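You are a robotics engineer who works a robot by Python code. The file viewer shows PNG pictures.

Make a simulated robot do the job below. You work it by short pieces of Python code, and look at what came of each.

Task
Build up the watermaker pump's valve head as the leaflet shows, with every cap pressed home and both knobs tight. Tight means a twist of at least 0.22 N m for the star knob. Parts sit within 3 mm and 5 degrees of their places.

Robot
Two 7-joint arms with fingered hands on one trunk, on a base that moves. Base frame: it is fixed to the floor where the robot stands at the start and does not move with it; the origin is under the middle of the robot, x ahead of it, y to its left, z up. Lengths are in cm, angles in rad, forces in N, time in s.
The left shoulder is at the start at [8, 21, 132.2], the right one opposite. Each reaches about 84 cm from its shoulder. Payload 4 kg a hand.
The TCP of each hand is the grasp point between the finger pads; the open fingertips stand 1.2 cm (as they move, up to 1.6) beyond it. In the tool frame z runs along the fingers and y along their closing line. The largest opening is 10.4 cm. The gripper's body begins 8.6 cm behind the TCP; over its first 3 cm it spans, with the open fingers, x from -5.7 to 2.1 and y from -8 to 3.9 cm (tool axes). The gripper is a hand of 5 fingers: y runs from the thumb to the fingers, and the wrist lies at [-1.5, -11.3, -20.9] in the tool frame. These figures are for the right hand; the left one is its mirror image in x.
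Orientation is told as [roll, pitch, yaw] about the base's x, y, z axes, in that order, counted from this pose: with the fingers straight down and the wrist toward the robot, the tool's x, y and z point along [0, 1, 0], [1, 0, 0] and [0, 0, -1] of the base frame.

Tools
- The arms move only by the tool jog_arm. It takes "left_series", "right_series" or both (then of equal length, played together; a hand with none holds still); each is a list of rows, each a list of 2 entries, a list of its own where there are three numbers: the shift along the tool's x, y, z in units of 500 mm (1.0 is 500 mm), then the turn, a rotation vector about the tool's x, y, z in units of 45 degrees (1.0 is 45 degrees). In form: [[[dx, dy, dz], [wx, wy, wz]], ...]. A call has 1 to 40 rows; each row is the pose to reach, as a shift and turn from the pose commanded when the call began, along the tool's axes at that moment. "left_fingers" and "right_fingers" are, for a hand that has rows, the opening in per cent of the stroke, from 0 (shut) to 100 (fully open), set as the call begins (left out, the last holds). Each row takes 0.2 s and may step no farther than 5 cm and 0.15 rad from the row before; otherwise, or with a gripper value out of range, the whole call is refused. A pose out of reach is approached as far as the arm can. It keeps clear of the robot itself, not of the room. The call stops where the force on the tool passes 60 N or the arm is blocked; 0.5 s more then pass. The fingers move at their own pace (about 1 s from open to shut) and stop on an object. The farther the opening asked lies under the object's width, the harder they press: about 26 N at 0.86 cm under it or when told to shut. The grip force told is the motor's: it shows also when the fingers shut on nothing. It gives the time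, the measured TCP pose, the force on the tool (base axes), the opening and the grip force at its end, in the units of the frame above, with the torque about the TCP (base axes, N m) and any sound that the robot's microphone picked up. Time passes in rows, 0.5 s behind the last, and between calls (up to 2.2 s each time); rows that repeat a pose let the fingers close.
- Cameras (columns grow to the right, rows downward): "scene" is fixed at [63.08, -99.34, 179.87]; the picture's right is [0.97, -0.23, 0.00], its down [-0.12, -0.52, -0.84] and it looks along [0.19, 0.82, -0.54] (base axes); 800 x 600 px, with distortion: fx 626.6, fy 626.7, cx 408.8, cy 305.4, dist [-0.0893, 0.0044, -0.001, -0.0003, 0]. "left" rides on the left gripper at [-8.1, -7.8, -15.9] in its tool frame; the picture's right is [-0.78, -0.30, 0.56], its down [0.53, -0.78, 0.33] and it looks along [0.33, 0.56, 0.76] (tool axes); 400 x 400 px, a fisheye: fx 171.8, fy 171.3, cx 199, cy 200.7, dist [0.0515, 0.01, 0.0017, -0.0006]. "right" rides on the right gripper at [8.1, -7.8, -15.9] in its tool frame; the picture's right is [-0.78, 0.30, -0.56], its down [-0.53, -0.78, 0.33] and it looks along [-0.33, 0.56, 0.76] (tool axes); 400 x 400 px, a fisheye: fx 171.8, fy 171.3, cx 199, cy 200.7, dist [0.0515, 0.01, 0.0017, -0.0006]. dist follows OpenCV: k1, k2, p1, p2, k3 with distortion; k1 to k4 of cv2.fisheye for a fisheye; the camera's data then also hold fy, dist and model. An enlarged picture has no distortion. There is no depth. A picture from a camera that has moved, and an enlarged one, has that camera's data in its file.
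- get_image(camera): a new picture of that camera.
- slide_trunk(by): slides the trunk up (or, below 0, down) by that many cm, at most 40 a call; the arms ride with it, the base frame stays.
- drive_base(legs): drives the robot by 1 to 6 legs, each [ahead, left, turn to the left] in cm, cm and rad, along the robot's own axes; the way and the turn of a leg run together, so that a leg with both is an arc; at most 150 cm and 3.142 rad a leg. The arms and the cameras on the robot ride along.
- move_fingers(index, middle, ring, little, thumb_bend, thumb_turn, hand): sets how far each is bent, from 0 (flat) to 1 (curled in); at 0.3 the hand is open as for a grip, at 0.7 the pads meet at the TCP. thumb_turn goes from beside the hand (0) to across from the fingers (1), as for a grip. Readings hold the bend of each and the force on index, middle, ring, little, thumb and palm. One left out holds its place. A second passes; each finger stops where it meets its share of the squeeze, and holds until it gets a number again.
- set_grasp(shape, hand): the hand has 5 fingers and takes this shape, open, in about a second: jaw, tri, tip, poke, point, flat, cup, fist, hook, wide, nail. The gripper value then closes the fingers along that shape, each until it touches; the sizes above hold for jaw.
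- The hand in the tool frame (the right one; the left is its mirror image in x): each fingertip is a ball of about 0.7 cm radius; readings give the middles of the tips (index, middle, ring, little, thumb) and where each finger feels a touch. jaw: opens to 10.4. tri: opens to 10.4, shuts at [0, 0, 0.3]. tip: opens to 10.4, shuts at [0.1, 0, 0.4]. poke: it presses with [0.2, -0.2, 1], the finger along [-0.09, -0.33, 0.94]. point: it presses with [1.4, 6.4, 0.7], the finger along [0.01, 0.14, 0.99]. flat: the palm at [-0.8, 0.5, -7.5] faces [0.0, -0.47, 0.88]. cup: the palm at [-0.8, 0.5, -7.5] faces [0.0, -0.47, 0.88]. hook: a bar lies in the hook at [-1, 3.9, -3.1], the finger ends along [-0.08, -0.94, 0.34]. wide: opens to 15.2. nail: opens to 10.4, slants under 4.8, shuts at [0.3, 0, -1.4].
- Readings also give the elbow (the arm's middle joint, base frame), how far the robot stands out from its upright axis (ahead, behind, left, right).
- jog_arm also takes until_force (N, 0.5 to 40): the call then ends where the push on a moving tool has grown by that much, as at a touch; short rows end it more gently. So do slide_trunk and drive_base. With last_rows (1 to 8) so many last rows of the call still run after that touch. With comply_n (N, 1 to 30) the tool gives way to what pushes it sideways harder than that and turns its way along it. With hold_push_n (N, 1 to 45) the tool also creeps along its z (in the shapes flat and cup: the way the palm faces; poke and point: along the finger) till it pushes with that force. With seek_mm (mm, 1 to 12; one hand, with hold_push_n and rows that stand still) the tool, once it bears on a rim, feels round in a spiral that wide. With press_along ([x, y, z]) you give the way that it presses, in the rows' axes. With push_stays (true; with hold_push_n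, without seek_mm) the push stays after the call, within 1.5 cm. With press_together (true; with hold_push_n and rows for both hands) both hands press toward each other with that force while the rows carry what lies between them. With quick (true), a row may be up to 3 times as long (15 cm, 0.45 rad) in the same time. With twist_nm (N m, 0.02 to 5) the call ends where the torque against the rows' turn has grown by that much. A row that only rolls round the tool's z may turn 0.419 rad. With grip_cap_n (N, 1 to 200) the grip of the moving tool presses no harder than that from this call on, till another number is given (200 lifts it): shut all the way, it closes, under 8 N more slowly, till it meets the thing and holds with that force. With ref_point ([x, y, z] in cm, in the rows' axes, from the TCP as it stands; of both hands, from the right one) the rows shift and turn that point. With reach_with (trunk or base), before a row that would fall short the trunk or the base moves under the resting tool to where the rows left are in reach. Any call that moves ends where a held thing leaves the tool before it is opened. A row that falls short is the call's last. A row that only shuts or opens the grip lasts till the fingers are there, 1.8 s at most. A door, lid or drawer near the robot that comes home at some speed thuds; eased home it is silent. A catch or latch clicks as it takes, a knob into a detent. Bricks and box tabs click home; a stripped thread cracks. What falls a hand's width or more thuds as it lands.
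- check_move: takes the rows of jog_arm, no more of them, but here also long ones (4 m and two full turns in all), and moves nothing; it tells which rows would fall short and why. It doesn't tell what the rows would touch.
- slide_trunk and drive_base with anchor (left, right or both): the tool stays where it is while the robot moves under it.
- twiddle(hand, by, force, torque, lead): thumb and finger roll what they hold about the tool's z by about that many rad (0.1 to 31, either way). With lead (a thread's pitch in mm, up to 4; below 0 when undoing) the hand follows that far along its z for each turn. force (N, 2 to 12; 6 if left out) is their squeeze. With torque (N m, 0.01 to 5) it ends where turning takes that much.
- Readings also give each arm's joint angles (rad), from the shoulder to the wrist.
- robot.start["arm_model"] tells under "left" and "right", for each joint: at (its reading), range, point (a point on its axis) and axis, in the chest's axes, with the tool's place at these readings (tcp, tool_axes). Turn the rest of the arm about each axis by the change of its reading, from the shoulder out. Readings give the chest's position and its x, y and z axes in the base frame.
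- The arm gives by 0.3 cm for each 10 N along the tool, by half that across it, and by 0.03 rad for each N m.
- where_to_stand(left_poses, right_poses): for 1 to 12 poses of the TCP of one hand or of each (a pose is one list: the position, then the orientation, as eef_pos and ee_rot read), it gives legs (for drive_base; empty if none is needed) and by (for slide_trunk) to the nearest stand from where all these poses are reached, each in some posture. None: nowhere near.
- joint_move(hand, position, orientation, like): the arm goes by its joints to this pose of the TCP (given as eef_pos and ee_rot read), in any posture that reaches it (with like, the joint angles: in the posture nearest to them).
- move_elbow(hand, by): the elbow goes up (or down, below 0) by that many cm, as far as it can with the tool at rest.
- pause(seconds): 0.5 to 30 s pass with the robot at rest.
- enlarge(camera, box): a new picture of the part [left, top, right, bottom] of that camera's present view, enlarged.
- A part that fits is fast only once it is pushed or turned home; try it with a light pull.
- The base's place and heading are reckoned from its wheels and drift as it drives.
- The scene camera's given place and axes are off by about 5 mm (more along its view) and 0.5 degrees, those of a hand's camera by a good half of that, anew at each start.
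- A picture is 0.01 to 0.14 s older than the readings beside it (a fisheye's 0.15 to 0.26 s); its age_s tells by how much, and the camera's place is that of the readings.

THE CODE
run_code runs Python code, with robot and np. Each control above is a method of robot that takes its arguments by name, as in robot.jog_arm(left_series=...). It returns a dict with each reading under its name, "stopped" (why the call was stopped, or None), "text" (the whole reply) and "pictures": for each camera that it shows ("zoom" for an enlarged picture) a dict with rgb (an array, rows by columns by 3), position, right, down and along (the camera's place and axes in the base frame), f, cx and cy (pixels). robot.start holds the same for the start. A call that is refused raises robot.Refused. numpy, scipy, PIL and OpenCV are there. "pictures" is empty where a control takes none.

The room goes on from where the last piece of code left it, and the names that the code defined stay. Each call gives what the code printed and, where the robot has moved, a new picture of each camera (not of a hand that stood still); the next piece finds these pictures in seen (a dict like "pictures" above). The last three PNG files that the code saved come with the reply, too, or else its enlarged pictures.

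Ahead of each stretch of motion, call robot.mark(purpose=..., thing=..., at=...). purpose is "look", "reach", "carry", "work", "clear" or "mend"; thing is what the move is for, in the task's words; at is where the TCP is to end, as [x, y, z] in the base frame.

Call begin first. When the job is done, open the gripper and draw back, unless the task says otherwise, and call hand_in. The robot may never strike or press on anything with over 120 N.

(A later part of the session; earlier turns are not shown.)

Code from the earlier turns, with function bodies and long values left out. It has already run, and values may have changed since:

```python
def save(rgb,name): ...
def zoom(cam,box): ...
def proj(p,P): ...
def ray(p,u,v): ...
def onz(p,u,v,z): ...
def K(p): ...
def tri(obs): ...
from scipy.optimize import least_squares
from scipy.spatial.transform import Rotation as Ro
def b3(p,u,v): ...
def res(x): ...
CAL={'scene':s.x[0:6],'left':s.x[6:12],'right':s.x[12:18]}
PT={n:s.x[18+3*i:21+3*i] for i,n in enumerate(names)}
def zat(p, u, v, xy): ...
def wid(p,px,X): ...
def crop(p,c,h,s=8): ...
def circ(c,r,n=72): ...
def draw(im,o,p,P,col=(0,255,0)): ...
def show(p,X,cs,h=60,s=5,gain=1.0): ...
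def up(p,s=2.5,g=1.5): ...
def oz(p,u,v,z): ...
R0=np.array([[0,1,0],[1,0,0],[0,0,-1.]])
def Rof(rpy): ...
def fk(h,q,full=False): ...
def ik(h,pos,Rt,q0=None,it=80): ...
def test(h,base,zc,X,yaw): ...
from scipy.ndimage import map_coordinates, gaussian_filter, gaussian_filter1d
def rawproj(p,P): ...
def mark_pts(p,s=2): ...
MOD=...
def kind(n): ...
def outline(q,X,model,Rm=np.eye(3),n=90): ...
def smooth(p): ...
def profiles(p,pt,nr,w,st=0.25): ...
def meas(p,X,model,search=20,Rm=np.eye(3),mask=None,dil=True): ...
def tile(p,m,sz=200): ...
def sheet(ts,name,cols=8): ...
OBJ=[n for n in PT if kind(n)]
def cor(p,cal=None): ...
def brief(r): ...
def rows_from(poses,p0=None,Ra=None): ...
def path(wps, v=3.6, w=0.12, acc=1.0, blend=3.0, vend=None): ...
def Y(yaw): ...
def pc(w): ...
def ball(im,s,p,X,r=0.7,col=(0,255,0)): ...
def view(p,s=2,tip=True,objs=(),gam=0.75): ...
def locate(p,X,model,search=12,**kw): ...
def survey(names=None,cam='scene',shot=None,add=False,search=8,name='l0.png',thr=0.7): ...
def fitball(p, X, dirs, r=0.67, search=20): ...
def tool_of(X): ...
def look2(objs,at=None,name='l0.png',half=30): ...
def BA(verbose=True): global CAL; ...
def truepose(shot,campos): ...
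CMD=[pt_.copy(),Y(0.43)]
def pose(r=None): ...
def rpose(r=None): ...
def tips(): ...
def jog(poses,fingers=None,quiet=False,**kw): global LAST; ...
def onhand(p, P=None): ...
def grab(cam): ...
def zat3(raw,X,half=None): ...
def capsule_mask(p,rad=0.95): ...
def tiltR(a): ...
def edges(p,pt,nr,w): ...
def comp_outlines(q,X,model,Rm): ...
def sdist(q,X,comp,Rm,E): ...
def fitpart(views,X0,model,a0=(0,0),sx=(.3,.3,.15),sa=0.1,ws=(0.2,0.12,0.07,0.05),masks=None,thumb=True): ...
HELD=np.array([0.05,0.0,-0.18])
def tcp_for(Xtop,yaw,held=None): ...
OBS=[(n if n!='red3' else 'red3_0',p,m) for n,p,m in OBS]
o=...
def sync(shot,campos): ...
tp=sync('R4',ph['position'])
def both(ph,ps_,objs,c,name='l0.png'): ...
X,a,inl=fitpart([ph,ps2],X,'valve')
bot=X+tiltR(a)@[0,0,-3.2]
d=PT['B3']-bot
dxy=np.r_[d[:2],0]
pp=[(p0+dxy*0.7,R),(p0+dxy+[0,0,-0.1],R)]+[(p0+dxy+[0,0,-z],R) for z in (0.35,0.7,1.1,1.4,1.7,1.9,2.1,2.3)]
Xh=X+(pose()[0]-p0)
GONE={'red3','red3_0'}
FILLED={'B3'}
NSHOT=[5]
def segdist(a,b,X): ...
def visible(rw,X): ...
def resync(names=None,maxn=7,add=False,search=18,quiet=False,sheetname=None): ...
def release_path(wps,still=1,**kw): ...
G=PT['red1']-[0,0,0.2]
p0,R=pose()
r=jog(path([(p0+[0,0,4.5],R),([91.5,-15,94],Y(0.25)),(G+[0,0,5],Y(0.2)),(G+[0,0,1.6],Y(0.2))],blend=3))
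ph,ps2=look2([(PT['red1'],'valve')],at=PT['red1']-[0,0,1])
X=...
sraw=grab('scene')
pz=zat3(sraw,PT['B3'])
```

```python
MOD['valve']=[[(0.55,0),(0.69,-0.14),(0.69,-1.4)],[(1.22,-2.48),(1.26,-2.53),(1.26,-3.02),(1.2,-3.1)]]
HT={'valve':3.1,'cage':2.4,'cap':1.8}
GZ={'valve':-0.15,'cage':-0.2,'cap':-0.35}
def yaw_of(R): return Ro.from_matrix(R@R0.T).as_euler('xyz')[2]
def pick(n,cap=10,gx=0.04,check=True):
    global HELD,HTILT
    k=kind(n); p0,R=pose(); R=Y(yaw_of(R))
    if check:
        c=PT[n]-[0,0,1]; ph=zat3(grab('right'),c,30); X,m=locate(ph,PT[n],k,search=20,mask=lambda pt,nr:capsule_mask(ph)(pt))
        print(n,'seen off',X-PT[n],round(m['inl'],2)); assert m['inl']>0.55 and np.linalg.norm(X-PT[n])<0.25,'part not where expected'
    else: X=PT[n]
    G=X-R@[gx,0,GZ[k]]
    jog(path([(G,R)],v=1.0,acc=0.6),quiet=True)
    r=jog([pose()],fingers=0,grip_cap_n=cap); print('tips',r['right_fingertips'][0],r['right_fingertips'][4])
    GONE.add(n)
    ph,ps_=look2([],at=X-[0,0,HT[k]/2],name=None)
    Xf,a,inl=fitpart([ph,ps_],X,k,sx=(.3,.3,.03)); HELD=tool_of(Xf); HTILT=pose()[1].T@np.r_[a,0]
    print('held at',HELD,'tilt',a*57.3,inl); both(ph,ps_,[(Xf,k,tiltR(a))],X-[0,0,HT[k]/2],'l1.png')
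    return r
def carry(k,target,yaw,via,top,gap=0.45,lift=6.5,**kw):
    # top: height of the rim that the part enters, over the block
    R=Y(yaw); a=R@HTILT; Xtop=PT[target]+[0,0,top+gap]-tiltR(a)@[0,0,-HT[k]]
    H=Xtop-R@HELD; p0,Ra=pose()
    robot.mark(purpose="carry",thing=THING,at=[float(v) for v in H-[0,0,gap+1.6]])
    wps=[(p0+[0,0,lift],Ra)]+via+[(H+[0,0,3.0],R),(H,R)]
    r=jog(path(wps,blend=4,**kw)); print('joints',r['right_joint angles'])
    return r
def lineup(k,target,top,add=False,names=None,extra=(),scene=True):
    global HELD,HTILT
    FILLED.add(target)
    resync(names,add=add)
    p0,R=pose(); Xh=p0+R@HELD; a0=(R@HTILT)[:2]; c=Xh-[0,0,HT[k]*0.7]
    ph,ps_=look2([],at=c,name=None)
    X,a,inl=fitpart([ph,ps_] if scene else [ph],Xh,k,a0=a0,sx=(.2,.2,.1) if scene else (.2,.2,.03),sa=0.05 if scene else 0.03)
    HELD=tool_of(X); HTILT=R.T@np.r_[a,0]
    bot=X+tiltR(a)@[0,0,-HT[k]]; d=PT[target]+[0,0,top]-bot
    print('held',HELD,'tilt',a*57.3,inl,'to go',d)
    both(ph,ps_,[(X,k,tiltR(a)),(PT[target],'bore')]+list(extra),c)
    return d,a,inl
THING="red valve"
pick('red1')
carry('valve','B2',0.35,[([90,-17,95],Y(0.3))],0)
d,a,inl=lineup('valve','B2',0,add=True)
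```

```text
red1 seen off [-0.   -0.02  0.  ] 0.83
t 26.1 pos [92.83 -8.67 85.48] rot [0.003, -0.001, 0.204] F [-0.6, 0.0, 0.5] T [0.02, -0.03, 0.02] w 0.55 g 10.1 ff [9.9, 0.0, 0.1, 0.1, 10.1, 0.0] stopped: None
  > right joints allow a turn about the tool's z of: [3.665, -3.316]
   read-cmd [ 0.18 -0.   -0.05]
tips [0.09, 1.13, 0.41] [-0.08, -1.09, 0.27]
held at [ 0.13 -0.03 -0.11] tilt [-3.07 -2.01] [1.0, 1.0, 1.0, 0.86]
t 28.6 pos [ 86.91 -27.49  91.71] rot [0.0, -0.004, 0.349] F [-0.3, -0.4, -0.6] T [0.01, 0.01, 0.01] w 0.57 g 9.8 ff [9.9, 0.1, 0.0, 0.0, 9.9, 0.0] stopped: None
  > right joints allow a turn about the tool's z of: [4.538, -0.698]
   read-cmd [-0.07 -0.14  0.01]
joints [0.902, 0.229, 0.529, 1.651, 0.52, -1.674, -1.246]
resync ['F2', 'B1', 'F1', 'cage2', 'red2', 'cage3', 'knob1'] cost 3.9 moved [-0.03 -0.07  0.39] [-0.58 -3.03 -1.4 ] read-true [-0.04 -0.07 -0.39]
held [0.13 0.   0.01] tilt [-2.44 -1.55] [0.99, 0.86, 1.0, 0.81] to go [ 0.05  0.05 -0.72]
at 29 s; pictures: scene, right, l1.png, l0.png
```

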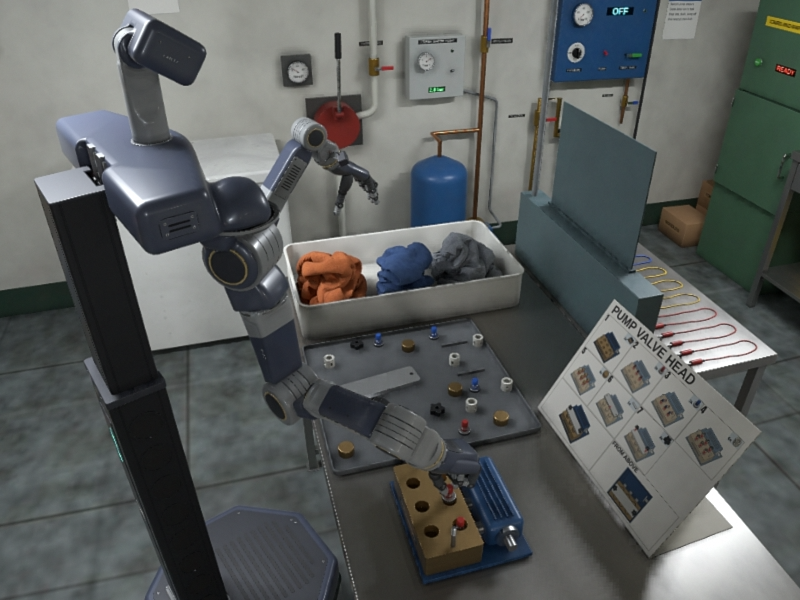

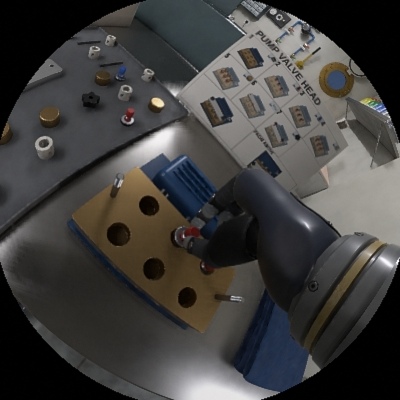

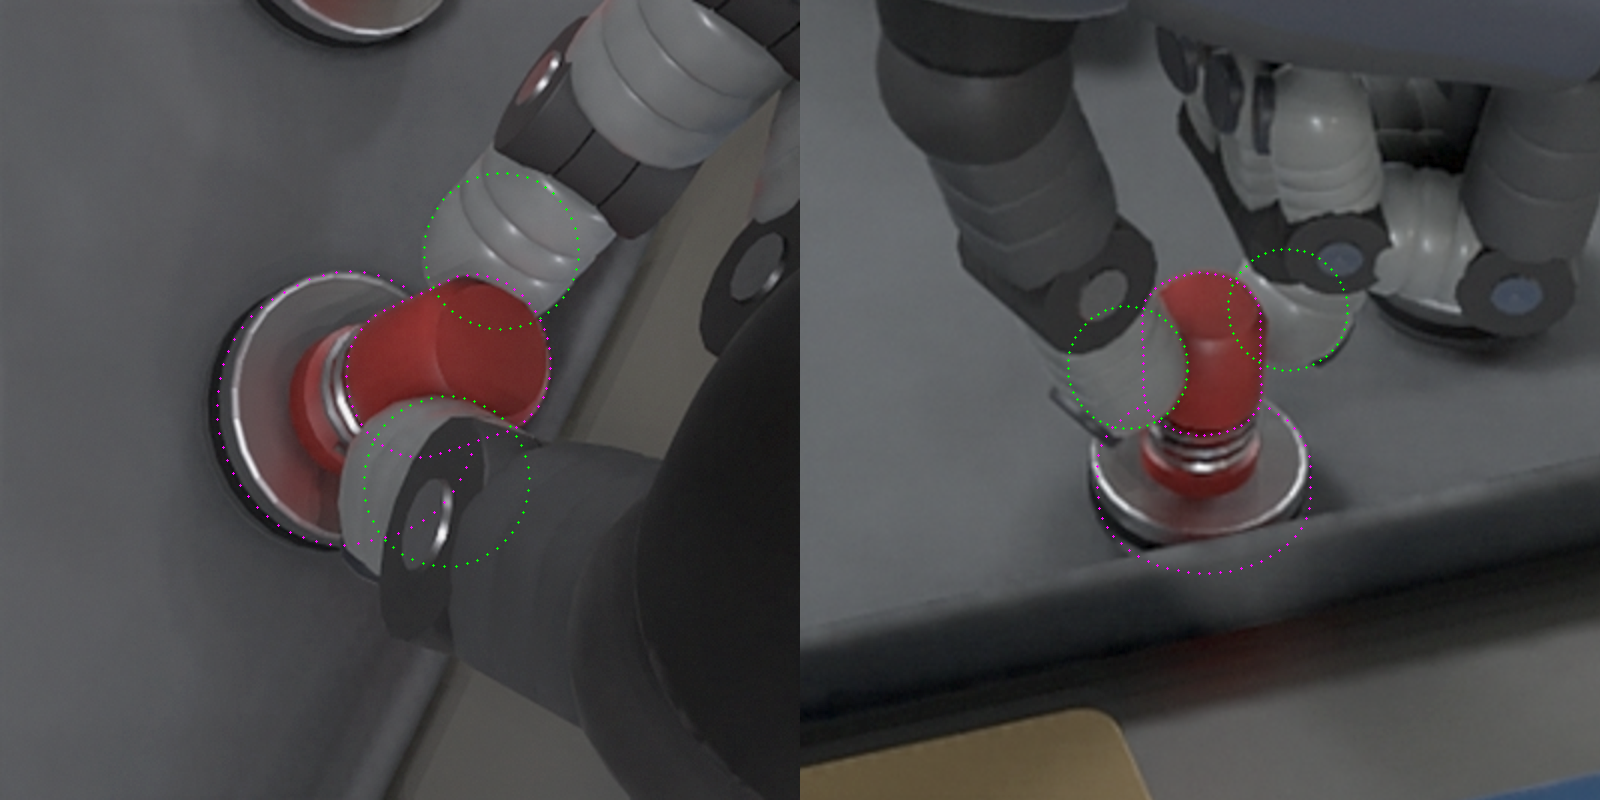

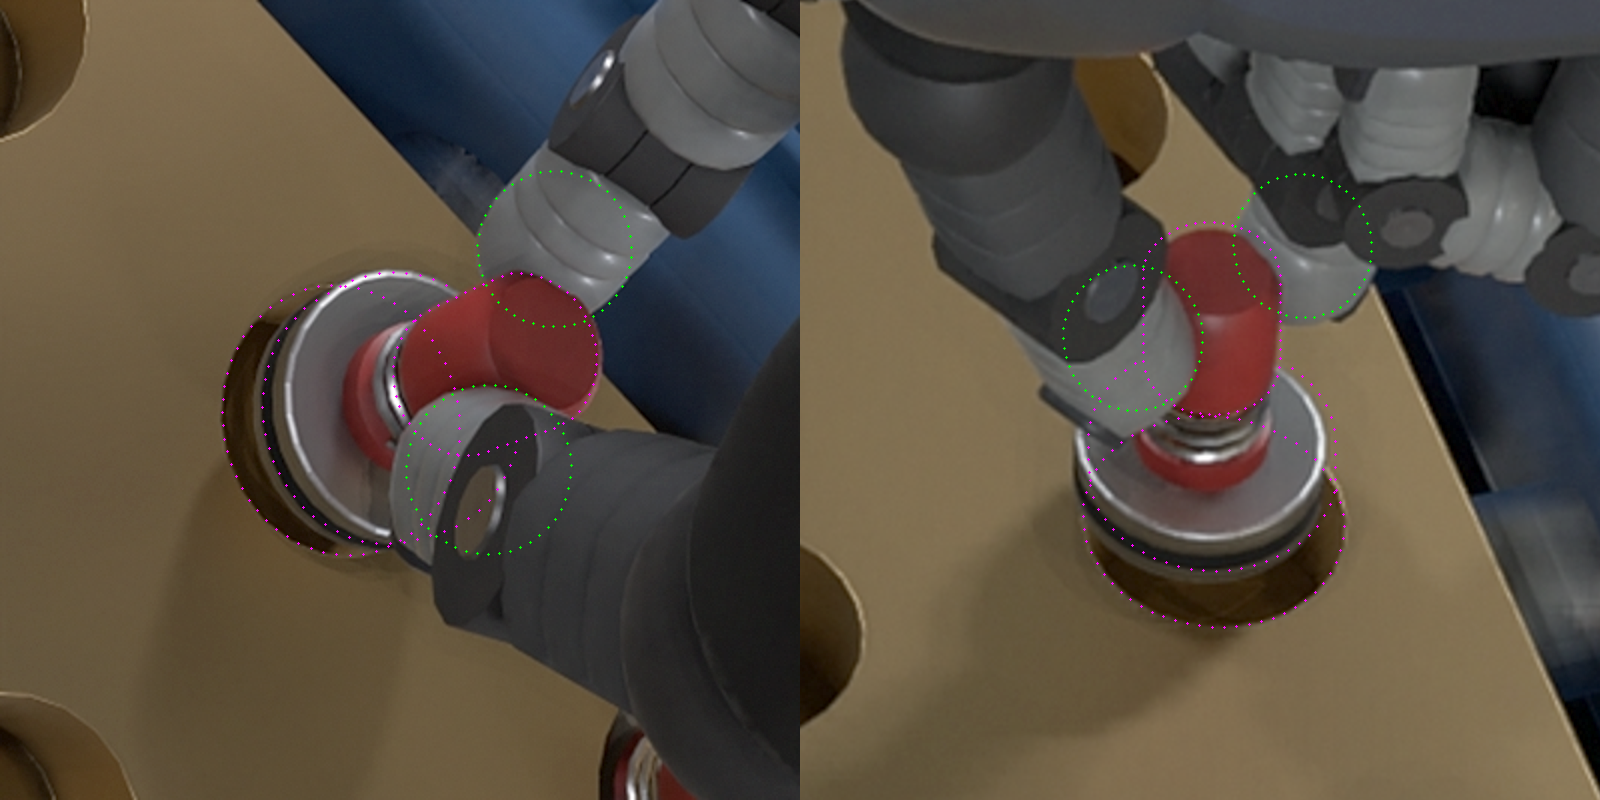

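```python
rr=robot.get_image(camera='right'); print(rr['text'])
def fitpart(views,X0,model,a0=(0,0),sx=(.3,.3,.15),sa=0.1,ws=(0.25,0.2,0.14,0.1,0.07,0.05),masks=None,thumb=True):
    model=MOD[model] if isinstance(model,str) else model
    x0=np.r_[X0,a0].astype(float); x=x0.copy(); qs=[cor(p) for p in views]
    mk=[capsule_mask(p) if thumb else (lambda pt:np.ones(len(pt),bool)) for p in views]
    for w in ws:
        D=[]
        for i,(p,q) in enumerate(zip(views,qs)):
            sc=q['f']/((x[:3]-q['position'])@q['along'])
            for comp,(pt,nr) in zip(model,comp_outlines(q,x[:3],model,tiltR(x[3:]))):
                k=mk[i](pt)
                if masks and masks[i]: k&=masks[i](pt,nr)
                if k.sum()<3: continue
                E,wt=edges(p,pt[k],nr[k],max(2.0,w*sc))
                if len(E): D.append((q,comp,E,np.sqrt(wt),sc,i,k.sum()))
        def rdata(x): return np.concatenate([sdist(q,x[:3],comp,tiltR(x[3:]),E)/sc for q,comp,E,wt,sc,_,_ in D])
        W0=np.concatenate([d_[3]**2 for d_ in D]); pri=np.r_[1/np.array(sx)**2,[1/sa**2]*2]
        r0=rdata(x); J=np.stack([(rdata(x+np.eye(5)[j]*h)-r0)/h for j,h in enumerate([.01,.01,.01,.004,.004])],1); dx=np.zeros(5)
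        for _ in range(10):
            W=W0/(1+((r0+J@dx)/(w*0.45))**2)/0.06**2
            dx=np.linalg.solve(J.T@(J*W[:,None])+np.diag(pri),-J.T@(W*r0)-pri*(x-x0))
        x=x+dx
    inl=[round(float((np.abs(sdist(q,x[:3],comp,tiltR(x[3:]),E)/sc)<0.03).sum()/n),2) for q,comp,E,wt,sc,_,n in D]
    return x[:3],x[3:],inl
sh='R%d'%(NSHOT[0]-1); OBS=[o for o in OBS if o[1].get('shot')!=sh]
d,a,inl=lineup('valve','B2',0,add=True,names=['F1','F2','F3','B1','cage2','red2','cage3','knob1','capC','capE'])
```

```text
taken
resync ['F1', 'F2', 'F3', 'B1', 'cage2', 'red2', 'cage3', 'knob1', 'capC', 'capE'] cost 2.2 moved [-0.01  0.    0.04] [-1.5  -1.04 -0.06] read-true [-0.02 -0.07 -0.43]
held [0.1  0.02 0.03] tilt [-1.79 -0.33] [0.99, 0.9, 0.64, 0.8] to go [ 0.1   0.03 -0.73]
at 29 s; pictures: l0.png
```

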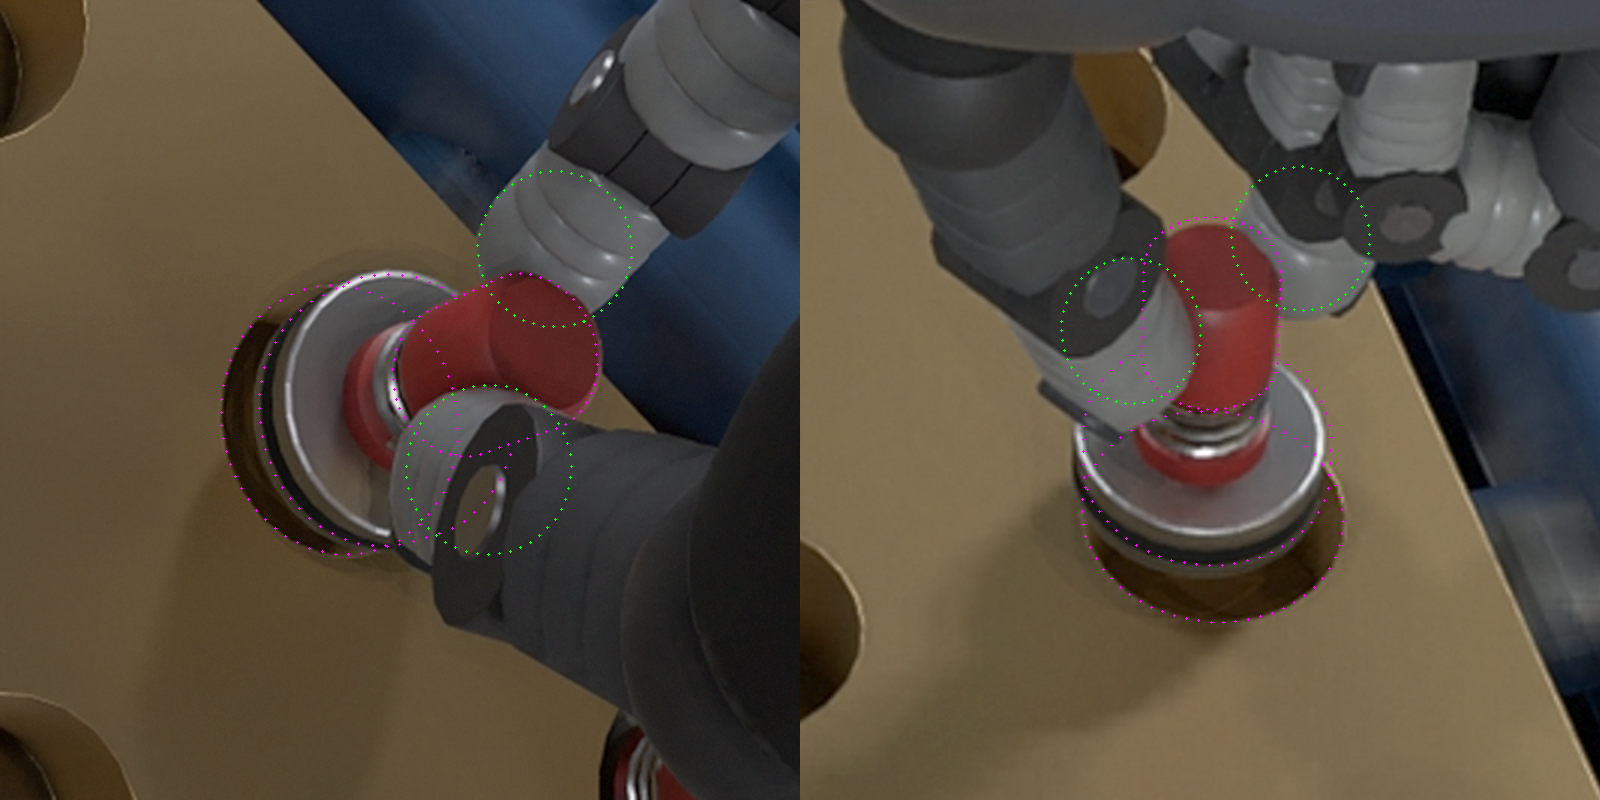

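```python
sh='R%d'%(NSHOT[0]-1); OBS=[o for o in OBS if o[1].get('shot')!=sh]
LAST=robot.pause(seconds=0.5); brief(LAST); print(LAST['right_fingertips'])
d,a,inl=lineup('valve','B2',0,add=True,names=['F1','F2','F3','B1','cage2','red2','cage3','knob1','capC','capE'])
```

```text
t 29.1 pos [ 86.94 -27.5   91.75] rot [-0.002, -0.002, 0.349] F [-1.2, -0.3, 0.3] T [0.02, -0.03, 0.01] w 0.57 g 10.2 ff [9.9, 0.0, 0.0, 0.0, 9.9, 0.0] stopped: None
[[0.09, 1.13, 0.41], [-0.86, -0.24, -5.81], [-2.44, -0.54, -6.53], [-3.64, -0.6, -7.01], [0.02, -1.04, 0.33]]
resync ['F1', 'F2', 'F3', 'B1', 'cage2', 'red2', 'cage3', 'knob1', 'capC', 'capE'] cost 2.6 moved [ 0.02 -0.05 -0.32] [0.85 0.02 1.29] read-true [-0.01 -0.04 -0.07]
held [ 0.13  0.01 -0.04] tilt [-1.92 -0.56] [0.96, 0.94, 0.93, 0.79] to go [ 0.09  0.06 -0.49]
at 29 s; pictures: scene, l0.png
```

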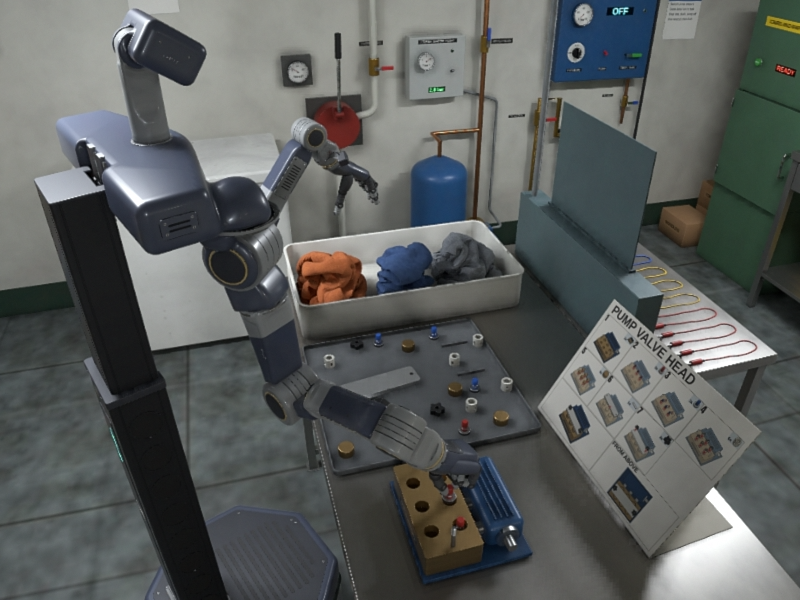

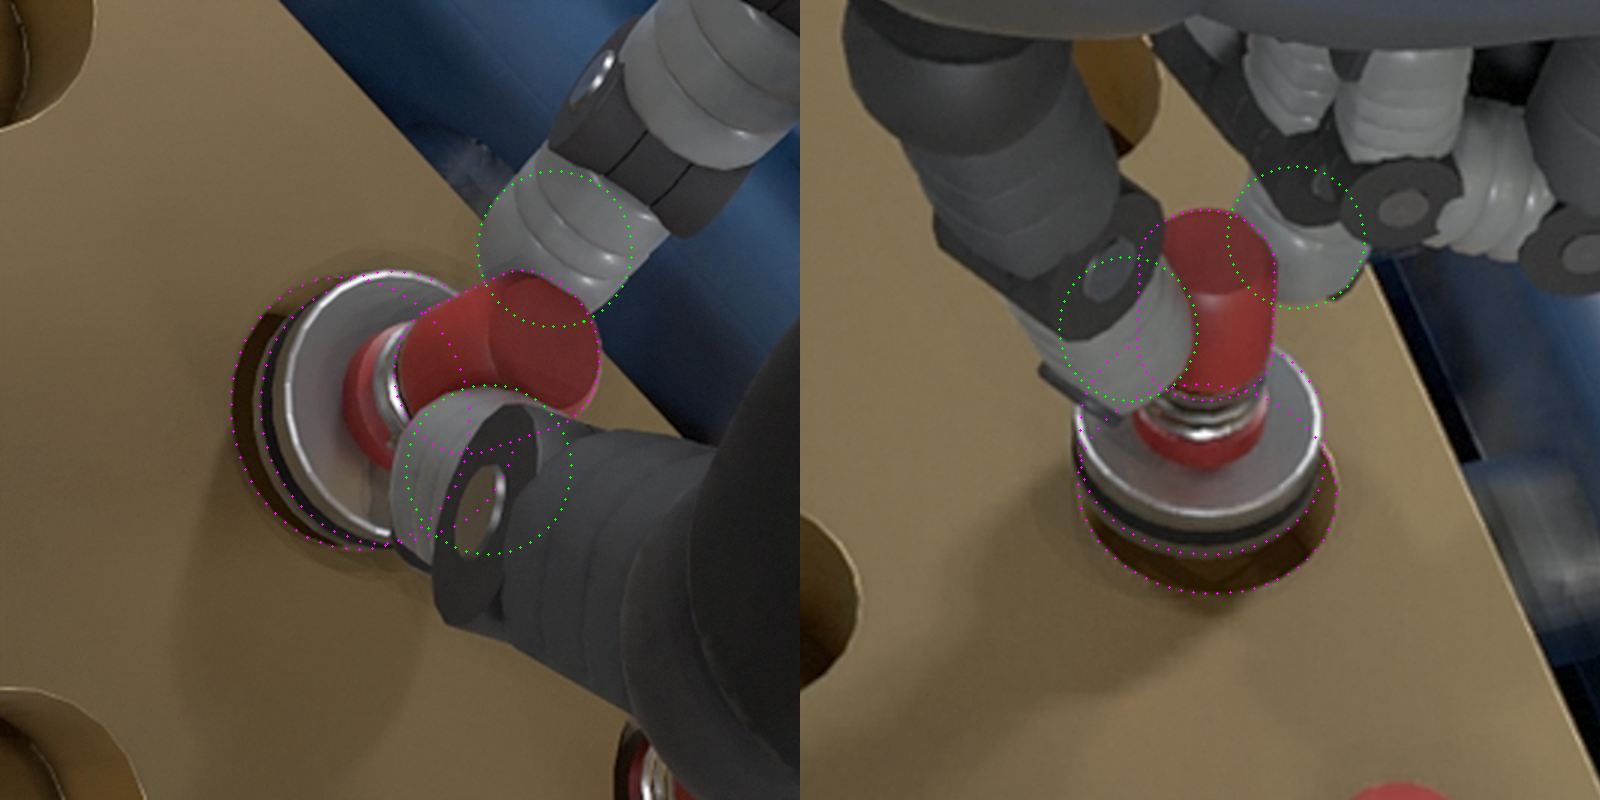

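```python
def path(wps,v=3.6,w=0.12,acc=1.0,blend=3.0,tail=(0.02,0.15,0.5)):
    p0,Ra=pose(); P=[p0]+[np.array(p,float) for p,_ in wps]; Rs=[Ra]+[R for _,R in wps]
    rv=[Ro.from_matrix(Ra.T@R).as_rotvec() for R in Rs]
    Q=[np.r_[p,r_*v/w] for p,r_ in zip(P,rv)]
    pts_=[Q[0]]
    for i in range(1,len(Q)-1):
        a=Q[i-1]-Q[i]; b=Q[i+1]-Q[i]; la,lb=np.linalg.norm(a),np.linalg.norm(b)
        A=Q[i]+a/max(la,1e-9)*min(blend,la*(0.5 if i>1 else 0.7)); B=Q[i]+b/max(lb,1e-9)*min(blend,lb*(0.5 if i<len(Q)-2 else 0.7))
        for t in np.linspace(0,1,12): pts_.append((1-t)**2*A+2*t*(1-t)*Q[i]+t*t*B)
    pts_.append(Q[-1]); pts_=np.array(pts_)
    d=np.diff(pts_,axis=0); ds=np.maximum(np.linalg.norm(d[:,:3],axis=1),np.linalg.norm(d[:,3:],axis=1)); L=np.r_[0,np.cumsum(ds+1e-9)]
    n=1
    while True:
        k=np.arange(n); dec=np.r_[np.array(tail),(tail[-1] if len(tail) else -0.5)+np.arange(1,n+1)*1.0-0.3*bool(len(tail))][:n][::-1]
        st=np.minimum(v,acc*np.minimum(k+0.7,dec))
        if st.sum()>=L[-1]: break
        n+=1
    s=np.cumsum(st)*L[-1]/st.sum()
    out=np.stack([np.interp(s,L,pts_[:,j]) for j in range(6)],1)
    return [(o[:3],Ra@Ro.from_rotvec(o[3:]*w/v).as_matrix()) for o in out]
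def insert(d,depth,force=2.5,over=0.12):
    p0,R=pose(); dxy=np.r_[d[:2],0]; gap=-d[2]; tot=gap+depth+over
    pp=[]
    if np.linalg.norm(dxy)>0.1: pp.append((p0+dxy*0.8,R))
    z=min(0.15,gap*0.4); pp.append((p0+dxy-[0,0,z],R))
    while z<tot-1e-6:
        z=min(tot,z+(0.28 if z<gap+0.2 else (0.45 if z<tot-0.75 else 0.22))); pp.append((p0+dxy-[0,0,z],R))
    r=jog(pp,until_force=force,quiet=True); brief(r)
    went=p0[2]-rpose()[0][2]-gap; print('went in',round(went,2),'of',depth)
    if r['stopped']: CMD[0]=np.r_[(p0+dxy)[:2],rpose()[0][2]]; CMD[1]=R
    return went
went=insert(d+[0.02,0,0],1.65)
Xh=pose()[0]+pose()[1]@HELD
ph,ps2=look2([(Xh,[MOD['valve'][0]]),(PT['B2'],'bore')],at=Xh-[0,0,1.2])
```

```text
t 31.7 pos [ 87.06 -27.38  89.7 ] rot [-0.002, -0.002, 0.349] F [0.0, -0.3, -0.4] T [0.02, 0.01, -0.04] w 0.62 g 9.8 ff [10.9, 0.0, 0.0, 0.0, 10.9, 0.0] stopped: stopped in row 9 (right hand): the force on the tool changed by as much as was asked; the commanded pose now lies on the row's line, as far along as the tool got
  > right joints allow a turn about the tool's z of: [4.363, -2.618]
  > stopped in row 9 (right hand): the force on the tool changed by as much as was asked; the commanded pose now lies on the row's line, as far along as the tool got
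went in 1.63 of 1.65
at 32 s; pictures: scene, right, l0.png
```

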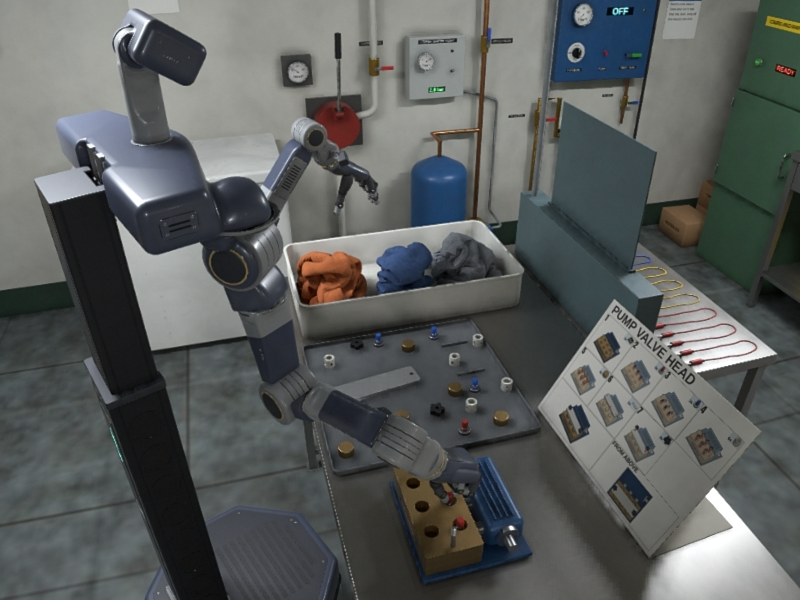

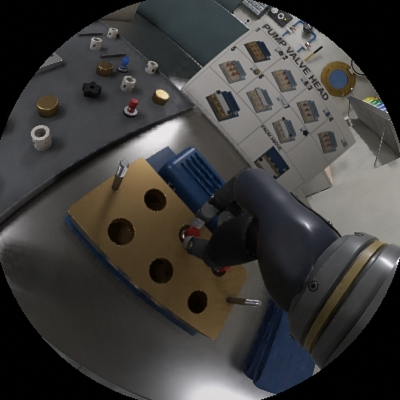

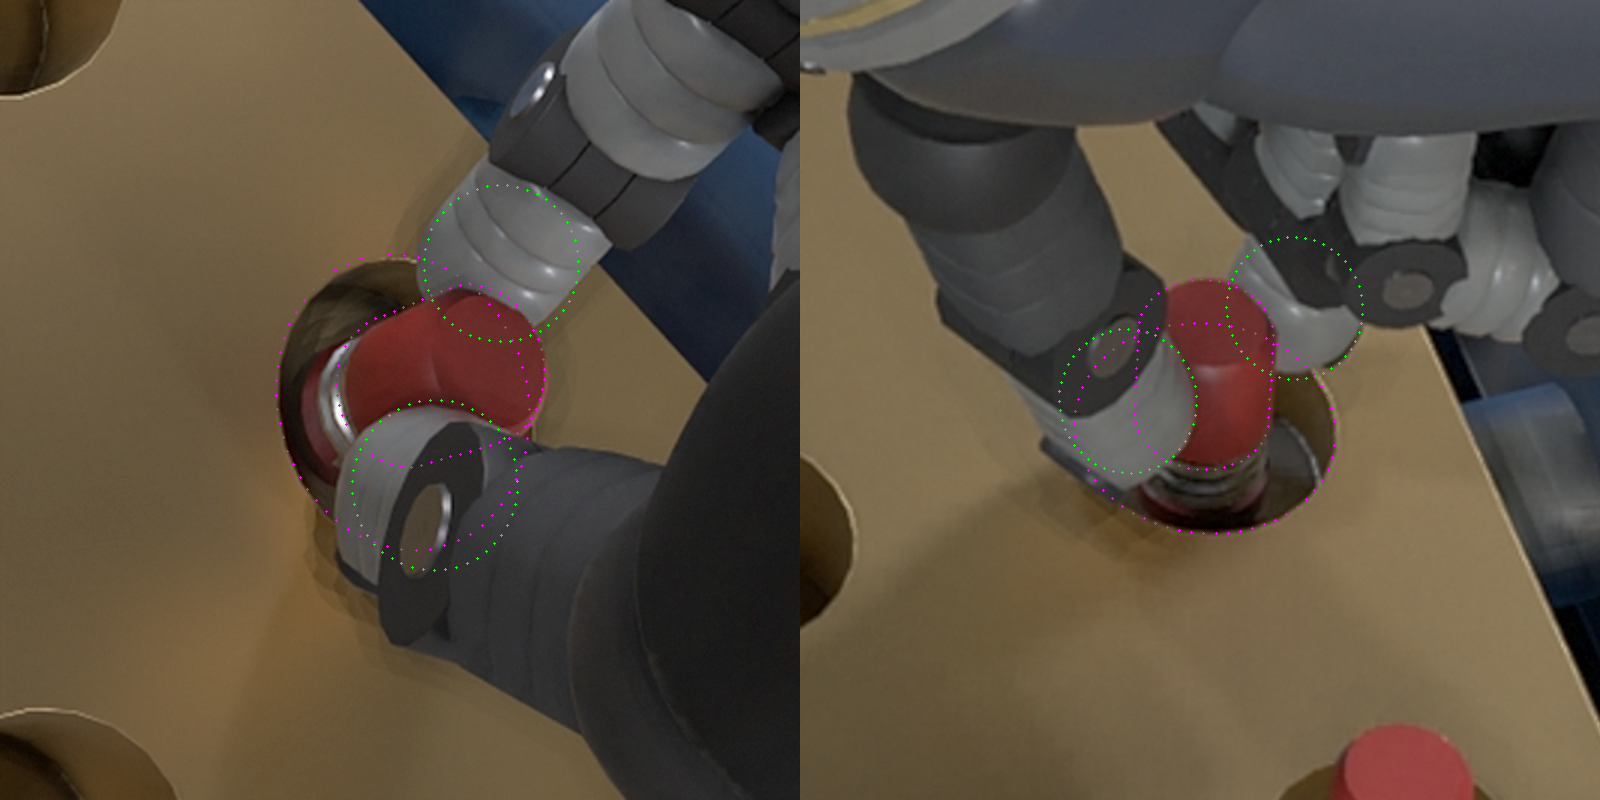

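```python
def letgo(opening):
    robot.mark(purpose="clear",thing=THING,at=[float(v) for v in pose()[0]+[0,0,4]])
    r=jog([pose()],fingers=pc(opening),quiet=True); print('opened',r['right_width'],r['right_finger forces'],r['right_wrist_force'])
def approach(n,yaw,via,thing,rise=4.5,fingers=None,hover=1.6,add=True,**kw):
    global THING
    THING=thing; G=PT[n]+[0,0,GZ.get(kind(n),-0.3)]
    robot.mark(purpose="reach",thing=THING,at=[float(v) for v in G])
    p0,R=pose()
    r=jog(path([(p0+[0,0,rise],R)]+via+[(G+[0,0,hover+3.5],Y(yaw)),(G+[0,0,hover],Y(yaw))],blend=3.5,**kw),fingers=fingers); print('joints',r['right_joint angles'])
    assert not r['stopped']
    GONE.add(n); resync(add=add); GONE.discard(n)
letgo(3.0)
approach('red2',0.3,[([91,-17,94],Y(0.3))],"red valve")
GZ['valve']=-0.22
pick('red2',cap=8)
carry('valve','B1',0.35,[([90,-17,95],Y(0.33))],0)
d,a,inl=lineup('valve','B1',0,add=True)
```

```text
opened 2.67 [0.0, 0.0, 0.0, 0.0, 0.0, 0.1] [0.3, 0.0, -0.1]
t 36.5 pos [96.9  -5.78 87.  ] rot [0.003, 0.004, 0.301] F [0.9, -0.8, 0.0] T [0.05, 0.03, 0.03] w 2.67 g 0.2 ff [0.0, 0.0, 0.0, 0.0, 0.0, 0.0] stopped: None
  > right joints allow a turn about the tool's z of: [3.491, -2.967]
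   read-cmd [ 0.13  0.05 -0.14]
joints [0.387, 0.068, 0.175, 1.637, 0.274, -1.122, -0.478]
resync ['cage3', 'knob1', 'cage4', 'capD', 'capC', 'blue1', 'cage5'] cost 1.1 moved [-0.05  0.09 -0.04] [ 0.6   0.41 -0.04] read-true [ 0.17 -0.04 -0.11]
red2 seen off [-0.02  0.    0.  ] 0.78
t 39.2 pos [96.74 -5.87 85.31] rot [0.003, 0.004, 0.299] F [0.4, -0.1, 0.8] T [-0.02, -0.04, -0.01] w 0.62 g 8.0 ff [7.7, 0.0, 0.0, 0.1, 7.6, 0.1] stopped: None
  > right joints allow a turn about the tool's z of: [3.316, -2.793]
   read-cmd [-0.02 -0.   -0.16]
tips [0.05, 1.1, 0.55] [0.04, -1.39, 0.36]
held at [ 0.08 -0.11 -0.27] tilt [0.36 0.1 ] [0.94, 0.96, 0.9, 0.54]
t 42.1 pos [ 86.92 -21.98  91.52] rot [0.004, 0.0, 0.344] F [0.6, 0.0, -0.4] T [0.03, 0.04, -0.01] w 0.62 g 7.9 ff [7.6, 0.0, 0.1, 0.0, 7.5, 0.0] stopped: None
  > right joints allow a turn about the tool's z of: [2.443, -0.698]
   read-cmd [ 0.03 -0.12 -0.04]
joints [0.764, 0.077, 0.489, 1.791, 0.555, -1.578, -1.087]
resync ['F1', 'F3', 'cage2', 'cage3', 'capC', 'knob1', 'capE'] cost 2.9 moved [ 0.02 -0.08  0.11] [ 1.79 -0.78 -4.16] read-true [ 0.01 -0.04 -0.14]
held [ 0.1  -0.08 -0.23] tilt [-1.57 -1.55] [0.94, 0.99, 0.97, 0.7] to go [-0.14  0.16 -0.53]
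at 42 s; pictures: scene, right, l1.png, l0.png
```

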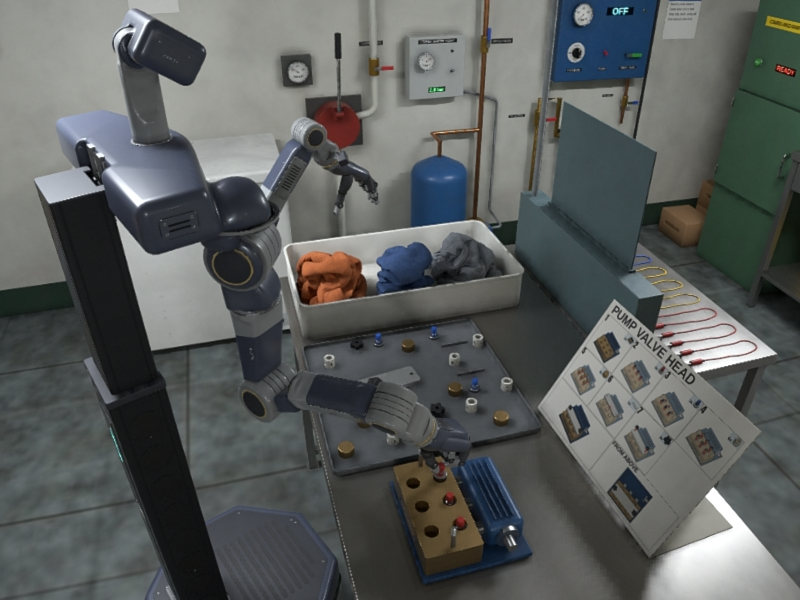

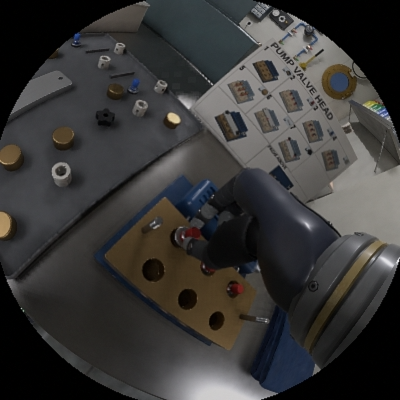

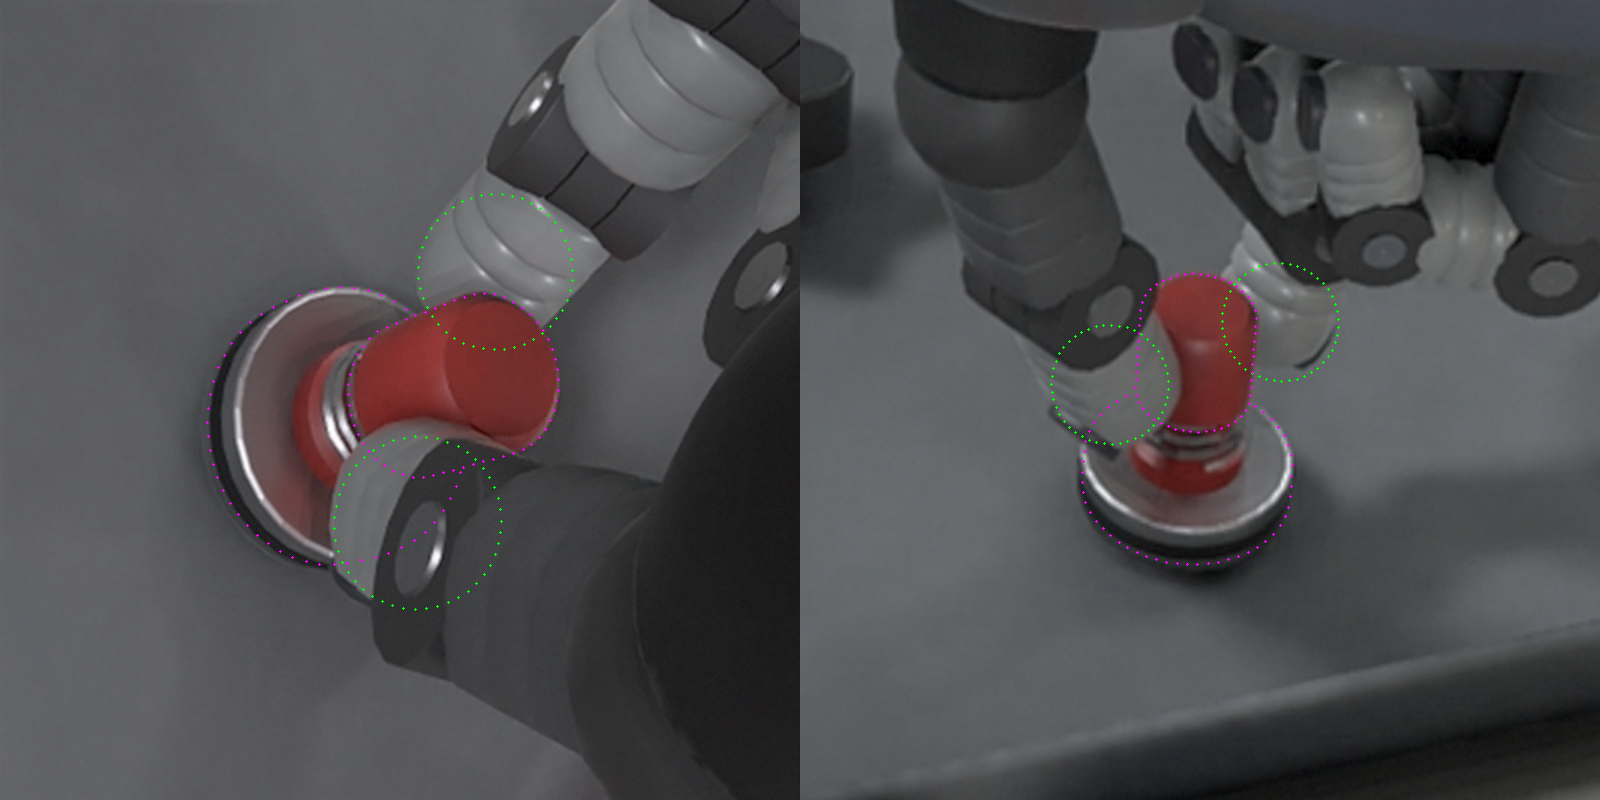

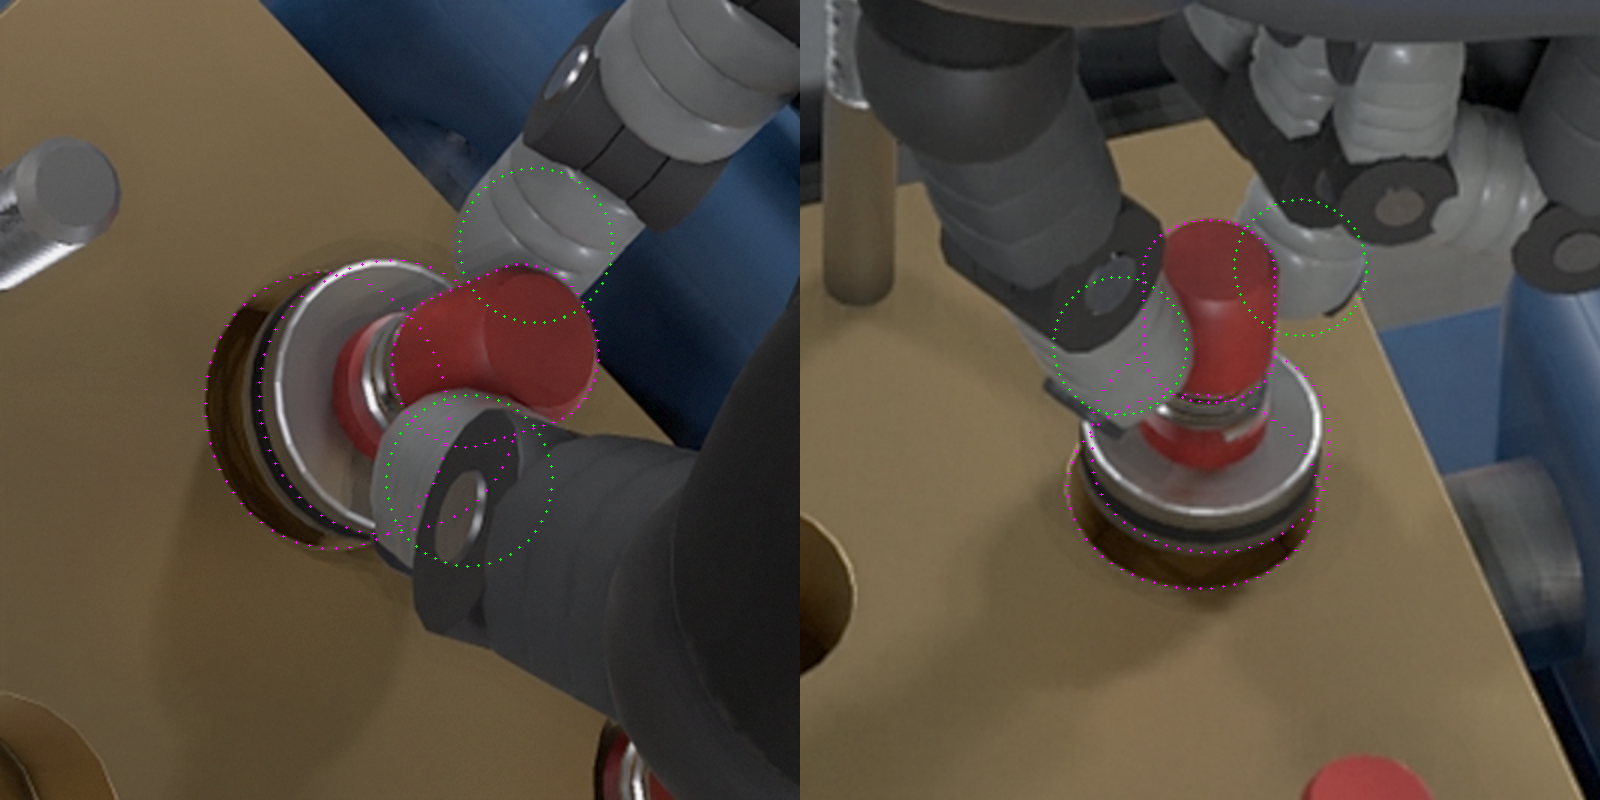

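```python
class Ridge(list): pass
def ridges(p,pt,nr,w):
    H,W=p['rgb'].shape[:2]; st=0.25; s=np.arange(-w-3,w+3+1e-6,st); xy=pt[:,None,:]+nr[:,None,:]*s[None,:,None]; im=smooth(p).min(-1)
    v=map_coordinates(im,[xy[...,1],xy[...,0]],order=1,mode='nearest'); g=-gaussian_filter1d(v,1.0/st,axis=1,order=2)/st**2
    gi=(g*np.exp(-0.5*(s/w)**2)*(np.abs(s)<=w)).argmax(1); gm=g[np.arange(len(g)),gi]; ok=(gm>1.5)&(np.abs(s[gi])<w-st)
    return (pt+nr*s[gi][:,None])[ok],np.minimum(gm[ok],5)/5
def fitpart(views,X0,model,a0=(0,0),sx=(.3,.3,.15),sa=0.1,ws=(0.25,0.2,0.14,0.1,0.07,0.05),masks=None,thumb=True):
    model=FIT.get(model,MOD[model]) if isinstance(model,str) else model
    x0=np.r_[X0,a0].astype(float); x=x0.copy(); qs=[cor(p) for p in views]
    mk=[capsule_mask(p) if thumb else (lambda pt:np.ones(len(pt),bool)) for p in views]
    for w in ws:
        D=[]
        for i,(p,q) in enumerate(zip(views,qs)):
            sc=q['f']/((x[:3]-q['position'])@q['along'])
            for comp,(pt,nr) in zip(model,comp_outlines(q,x[:3],model,tiltR(x[3:]))):
                k=mk[i](pt)
                if masks and masks[i]: k&=masks[i](pt,nr)
                if k.sum()<3: continue
                E,wt=(ridges if isinstance(comp,Ridge) else edges)(p,pt[k],nr[k],max(2.0,w*sc))
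                if len(E): D.append((q,comp,E,np.sqrt(wt),sc,i,k.sum()))
        def rdata(x): return np.concatenate([sdist(q,x[:3],comp,tiltR(x[3:]),E)/sc for q,comp,E,wt,sc,_,_ in D])
        W0=np.concatenate([d_[3]**2 for d_ in D]); pri=np.r_[1/np.array(sx)**2,[1/sa**2]*2]
        r0=rdata(x); J=np.stack([(rdata(x+np.eye(5)[j]*h)-r0)/h for j,h in enumerate([.01,.01,.01,.004,.004])],1); dx=np.zeros(5)
        for _ in range(10):
            W=W0/(1+((r0+J@dx)/(w*0.45))**2)/0.06**2
            dx=np.linalg.solve(J.T@(J*W[:,None])+np.diag(pri),-J.T@(W*r0)-pri*(x-x0))
        x=x+dx
    inl=[(round(float((np.abs(sdist(q,x[:3],comp,tiltR(x[3:]),E)/sc)<0.03).sum()/n),2),round(float(np.median(sdist(q,x[:3],comp,tiltR(x[3:]),E)/sc)),3)) for q,comp,E,wt,sc,_,n in D]
    return x[:3],x[3:],inl
FIT={'valve':[MOD['valve'][0],Ridge([(1.2,-2.5)])]}
# check the rim's size on a valve that stands on the tray
pz=zat3(grab('scene'),PT['blue1']-[0,0,1]); print(fitpart([pz],PT['blue1'],'valve',sx=(.1,.1,.01),thumb=False),PT['blue1'])
pz2=zat3(grab('right'),PT['blue1']-[0,0,1]); print(fitpart([pz,pz2],PT['blue1'],'valve',sx=(.1,.1,.1),thumb=False))
HTILT=np.zeros(3)
d,a,inl=lineup('valve','B1',0)
```

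```text
(array([103.21,   6.95,  85.69]), array([0.01, 0.  ]), [(0.96, 0.0), (0.65, 0.0)]) [103.19   6.94  85.69]
(array([103.22,   7.02,  85.64]), array([-0.01, -0.01]), [(0.97, 0.0), (0.61, 0.007), (0.87, -0.0), (0.59, -0.009)])
resync ['F1', 'F3', 'cage2', 'cage3', 'capC', 'knob1', 'capE'] cost 0.9 moved [-0.  0.  0.] [-0.14 -0.48 -0.2 ] read-true [ 0.01 -0.04 -0.15]
held [ 0.08 -0.06 -0.2 ] tilt [0.79 0.02] [(0.85, -0.005), (0.8, 0.004), (0.96, 0.007), (0.97, 0.001)] to go [-0.07  0.05 -0.5 ]
at 42 s; pictures: l0.png
```

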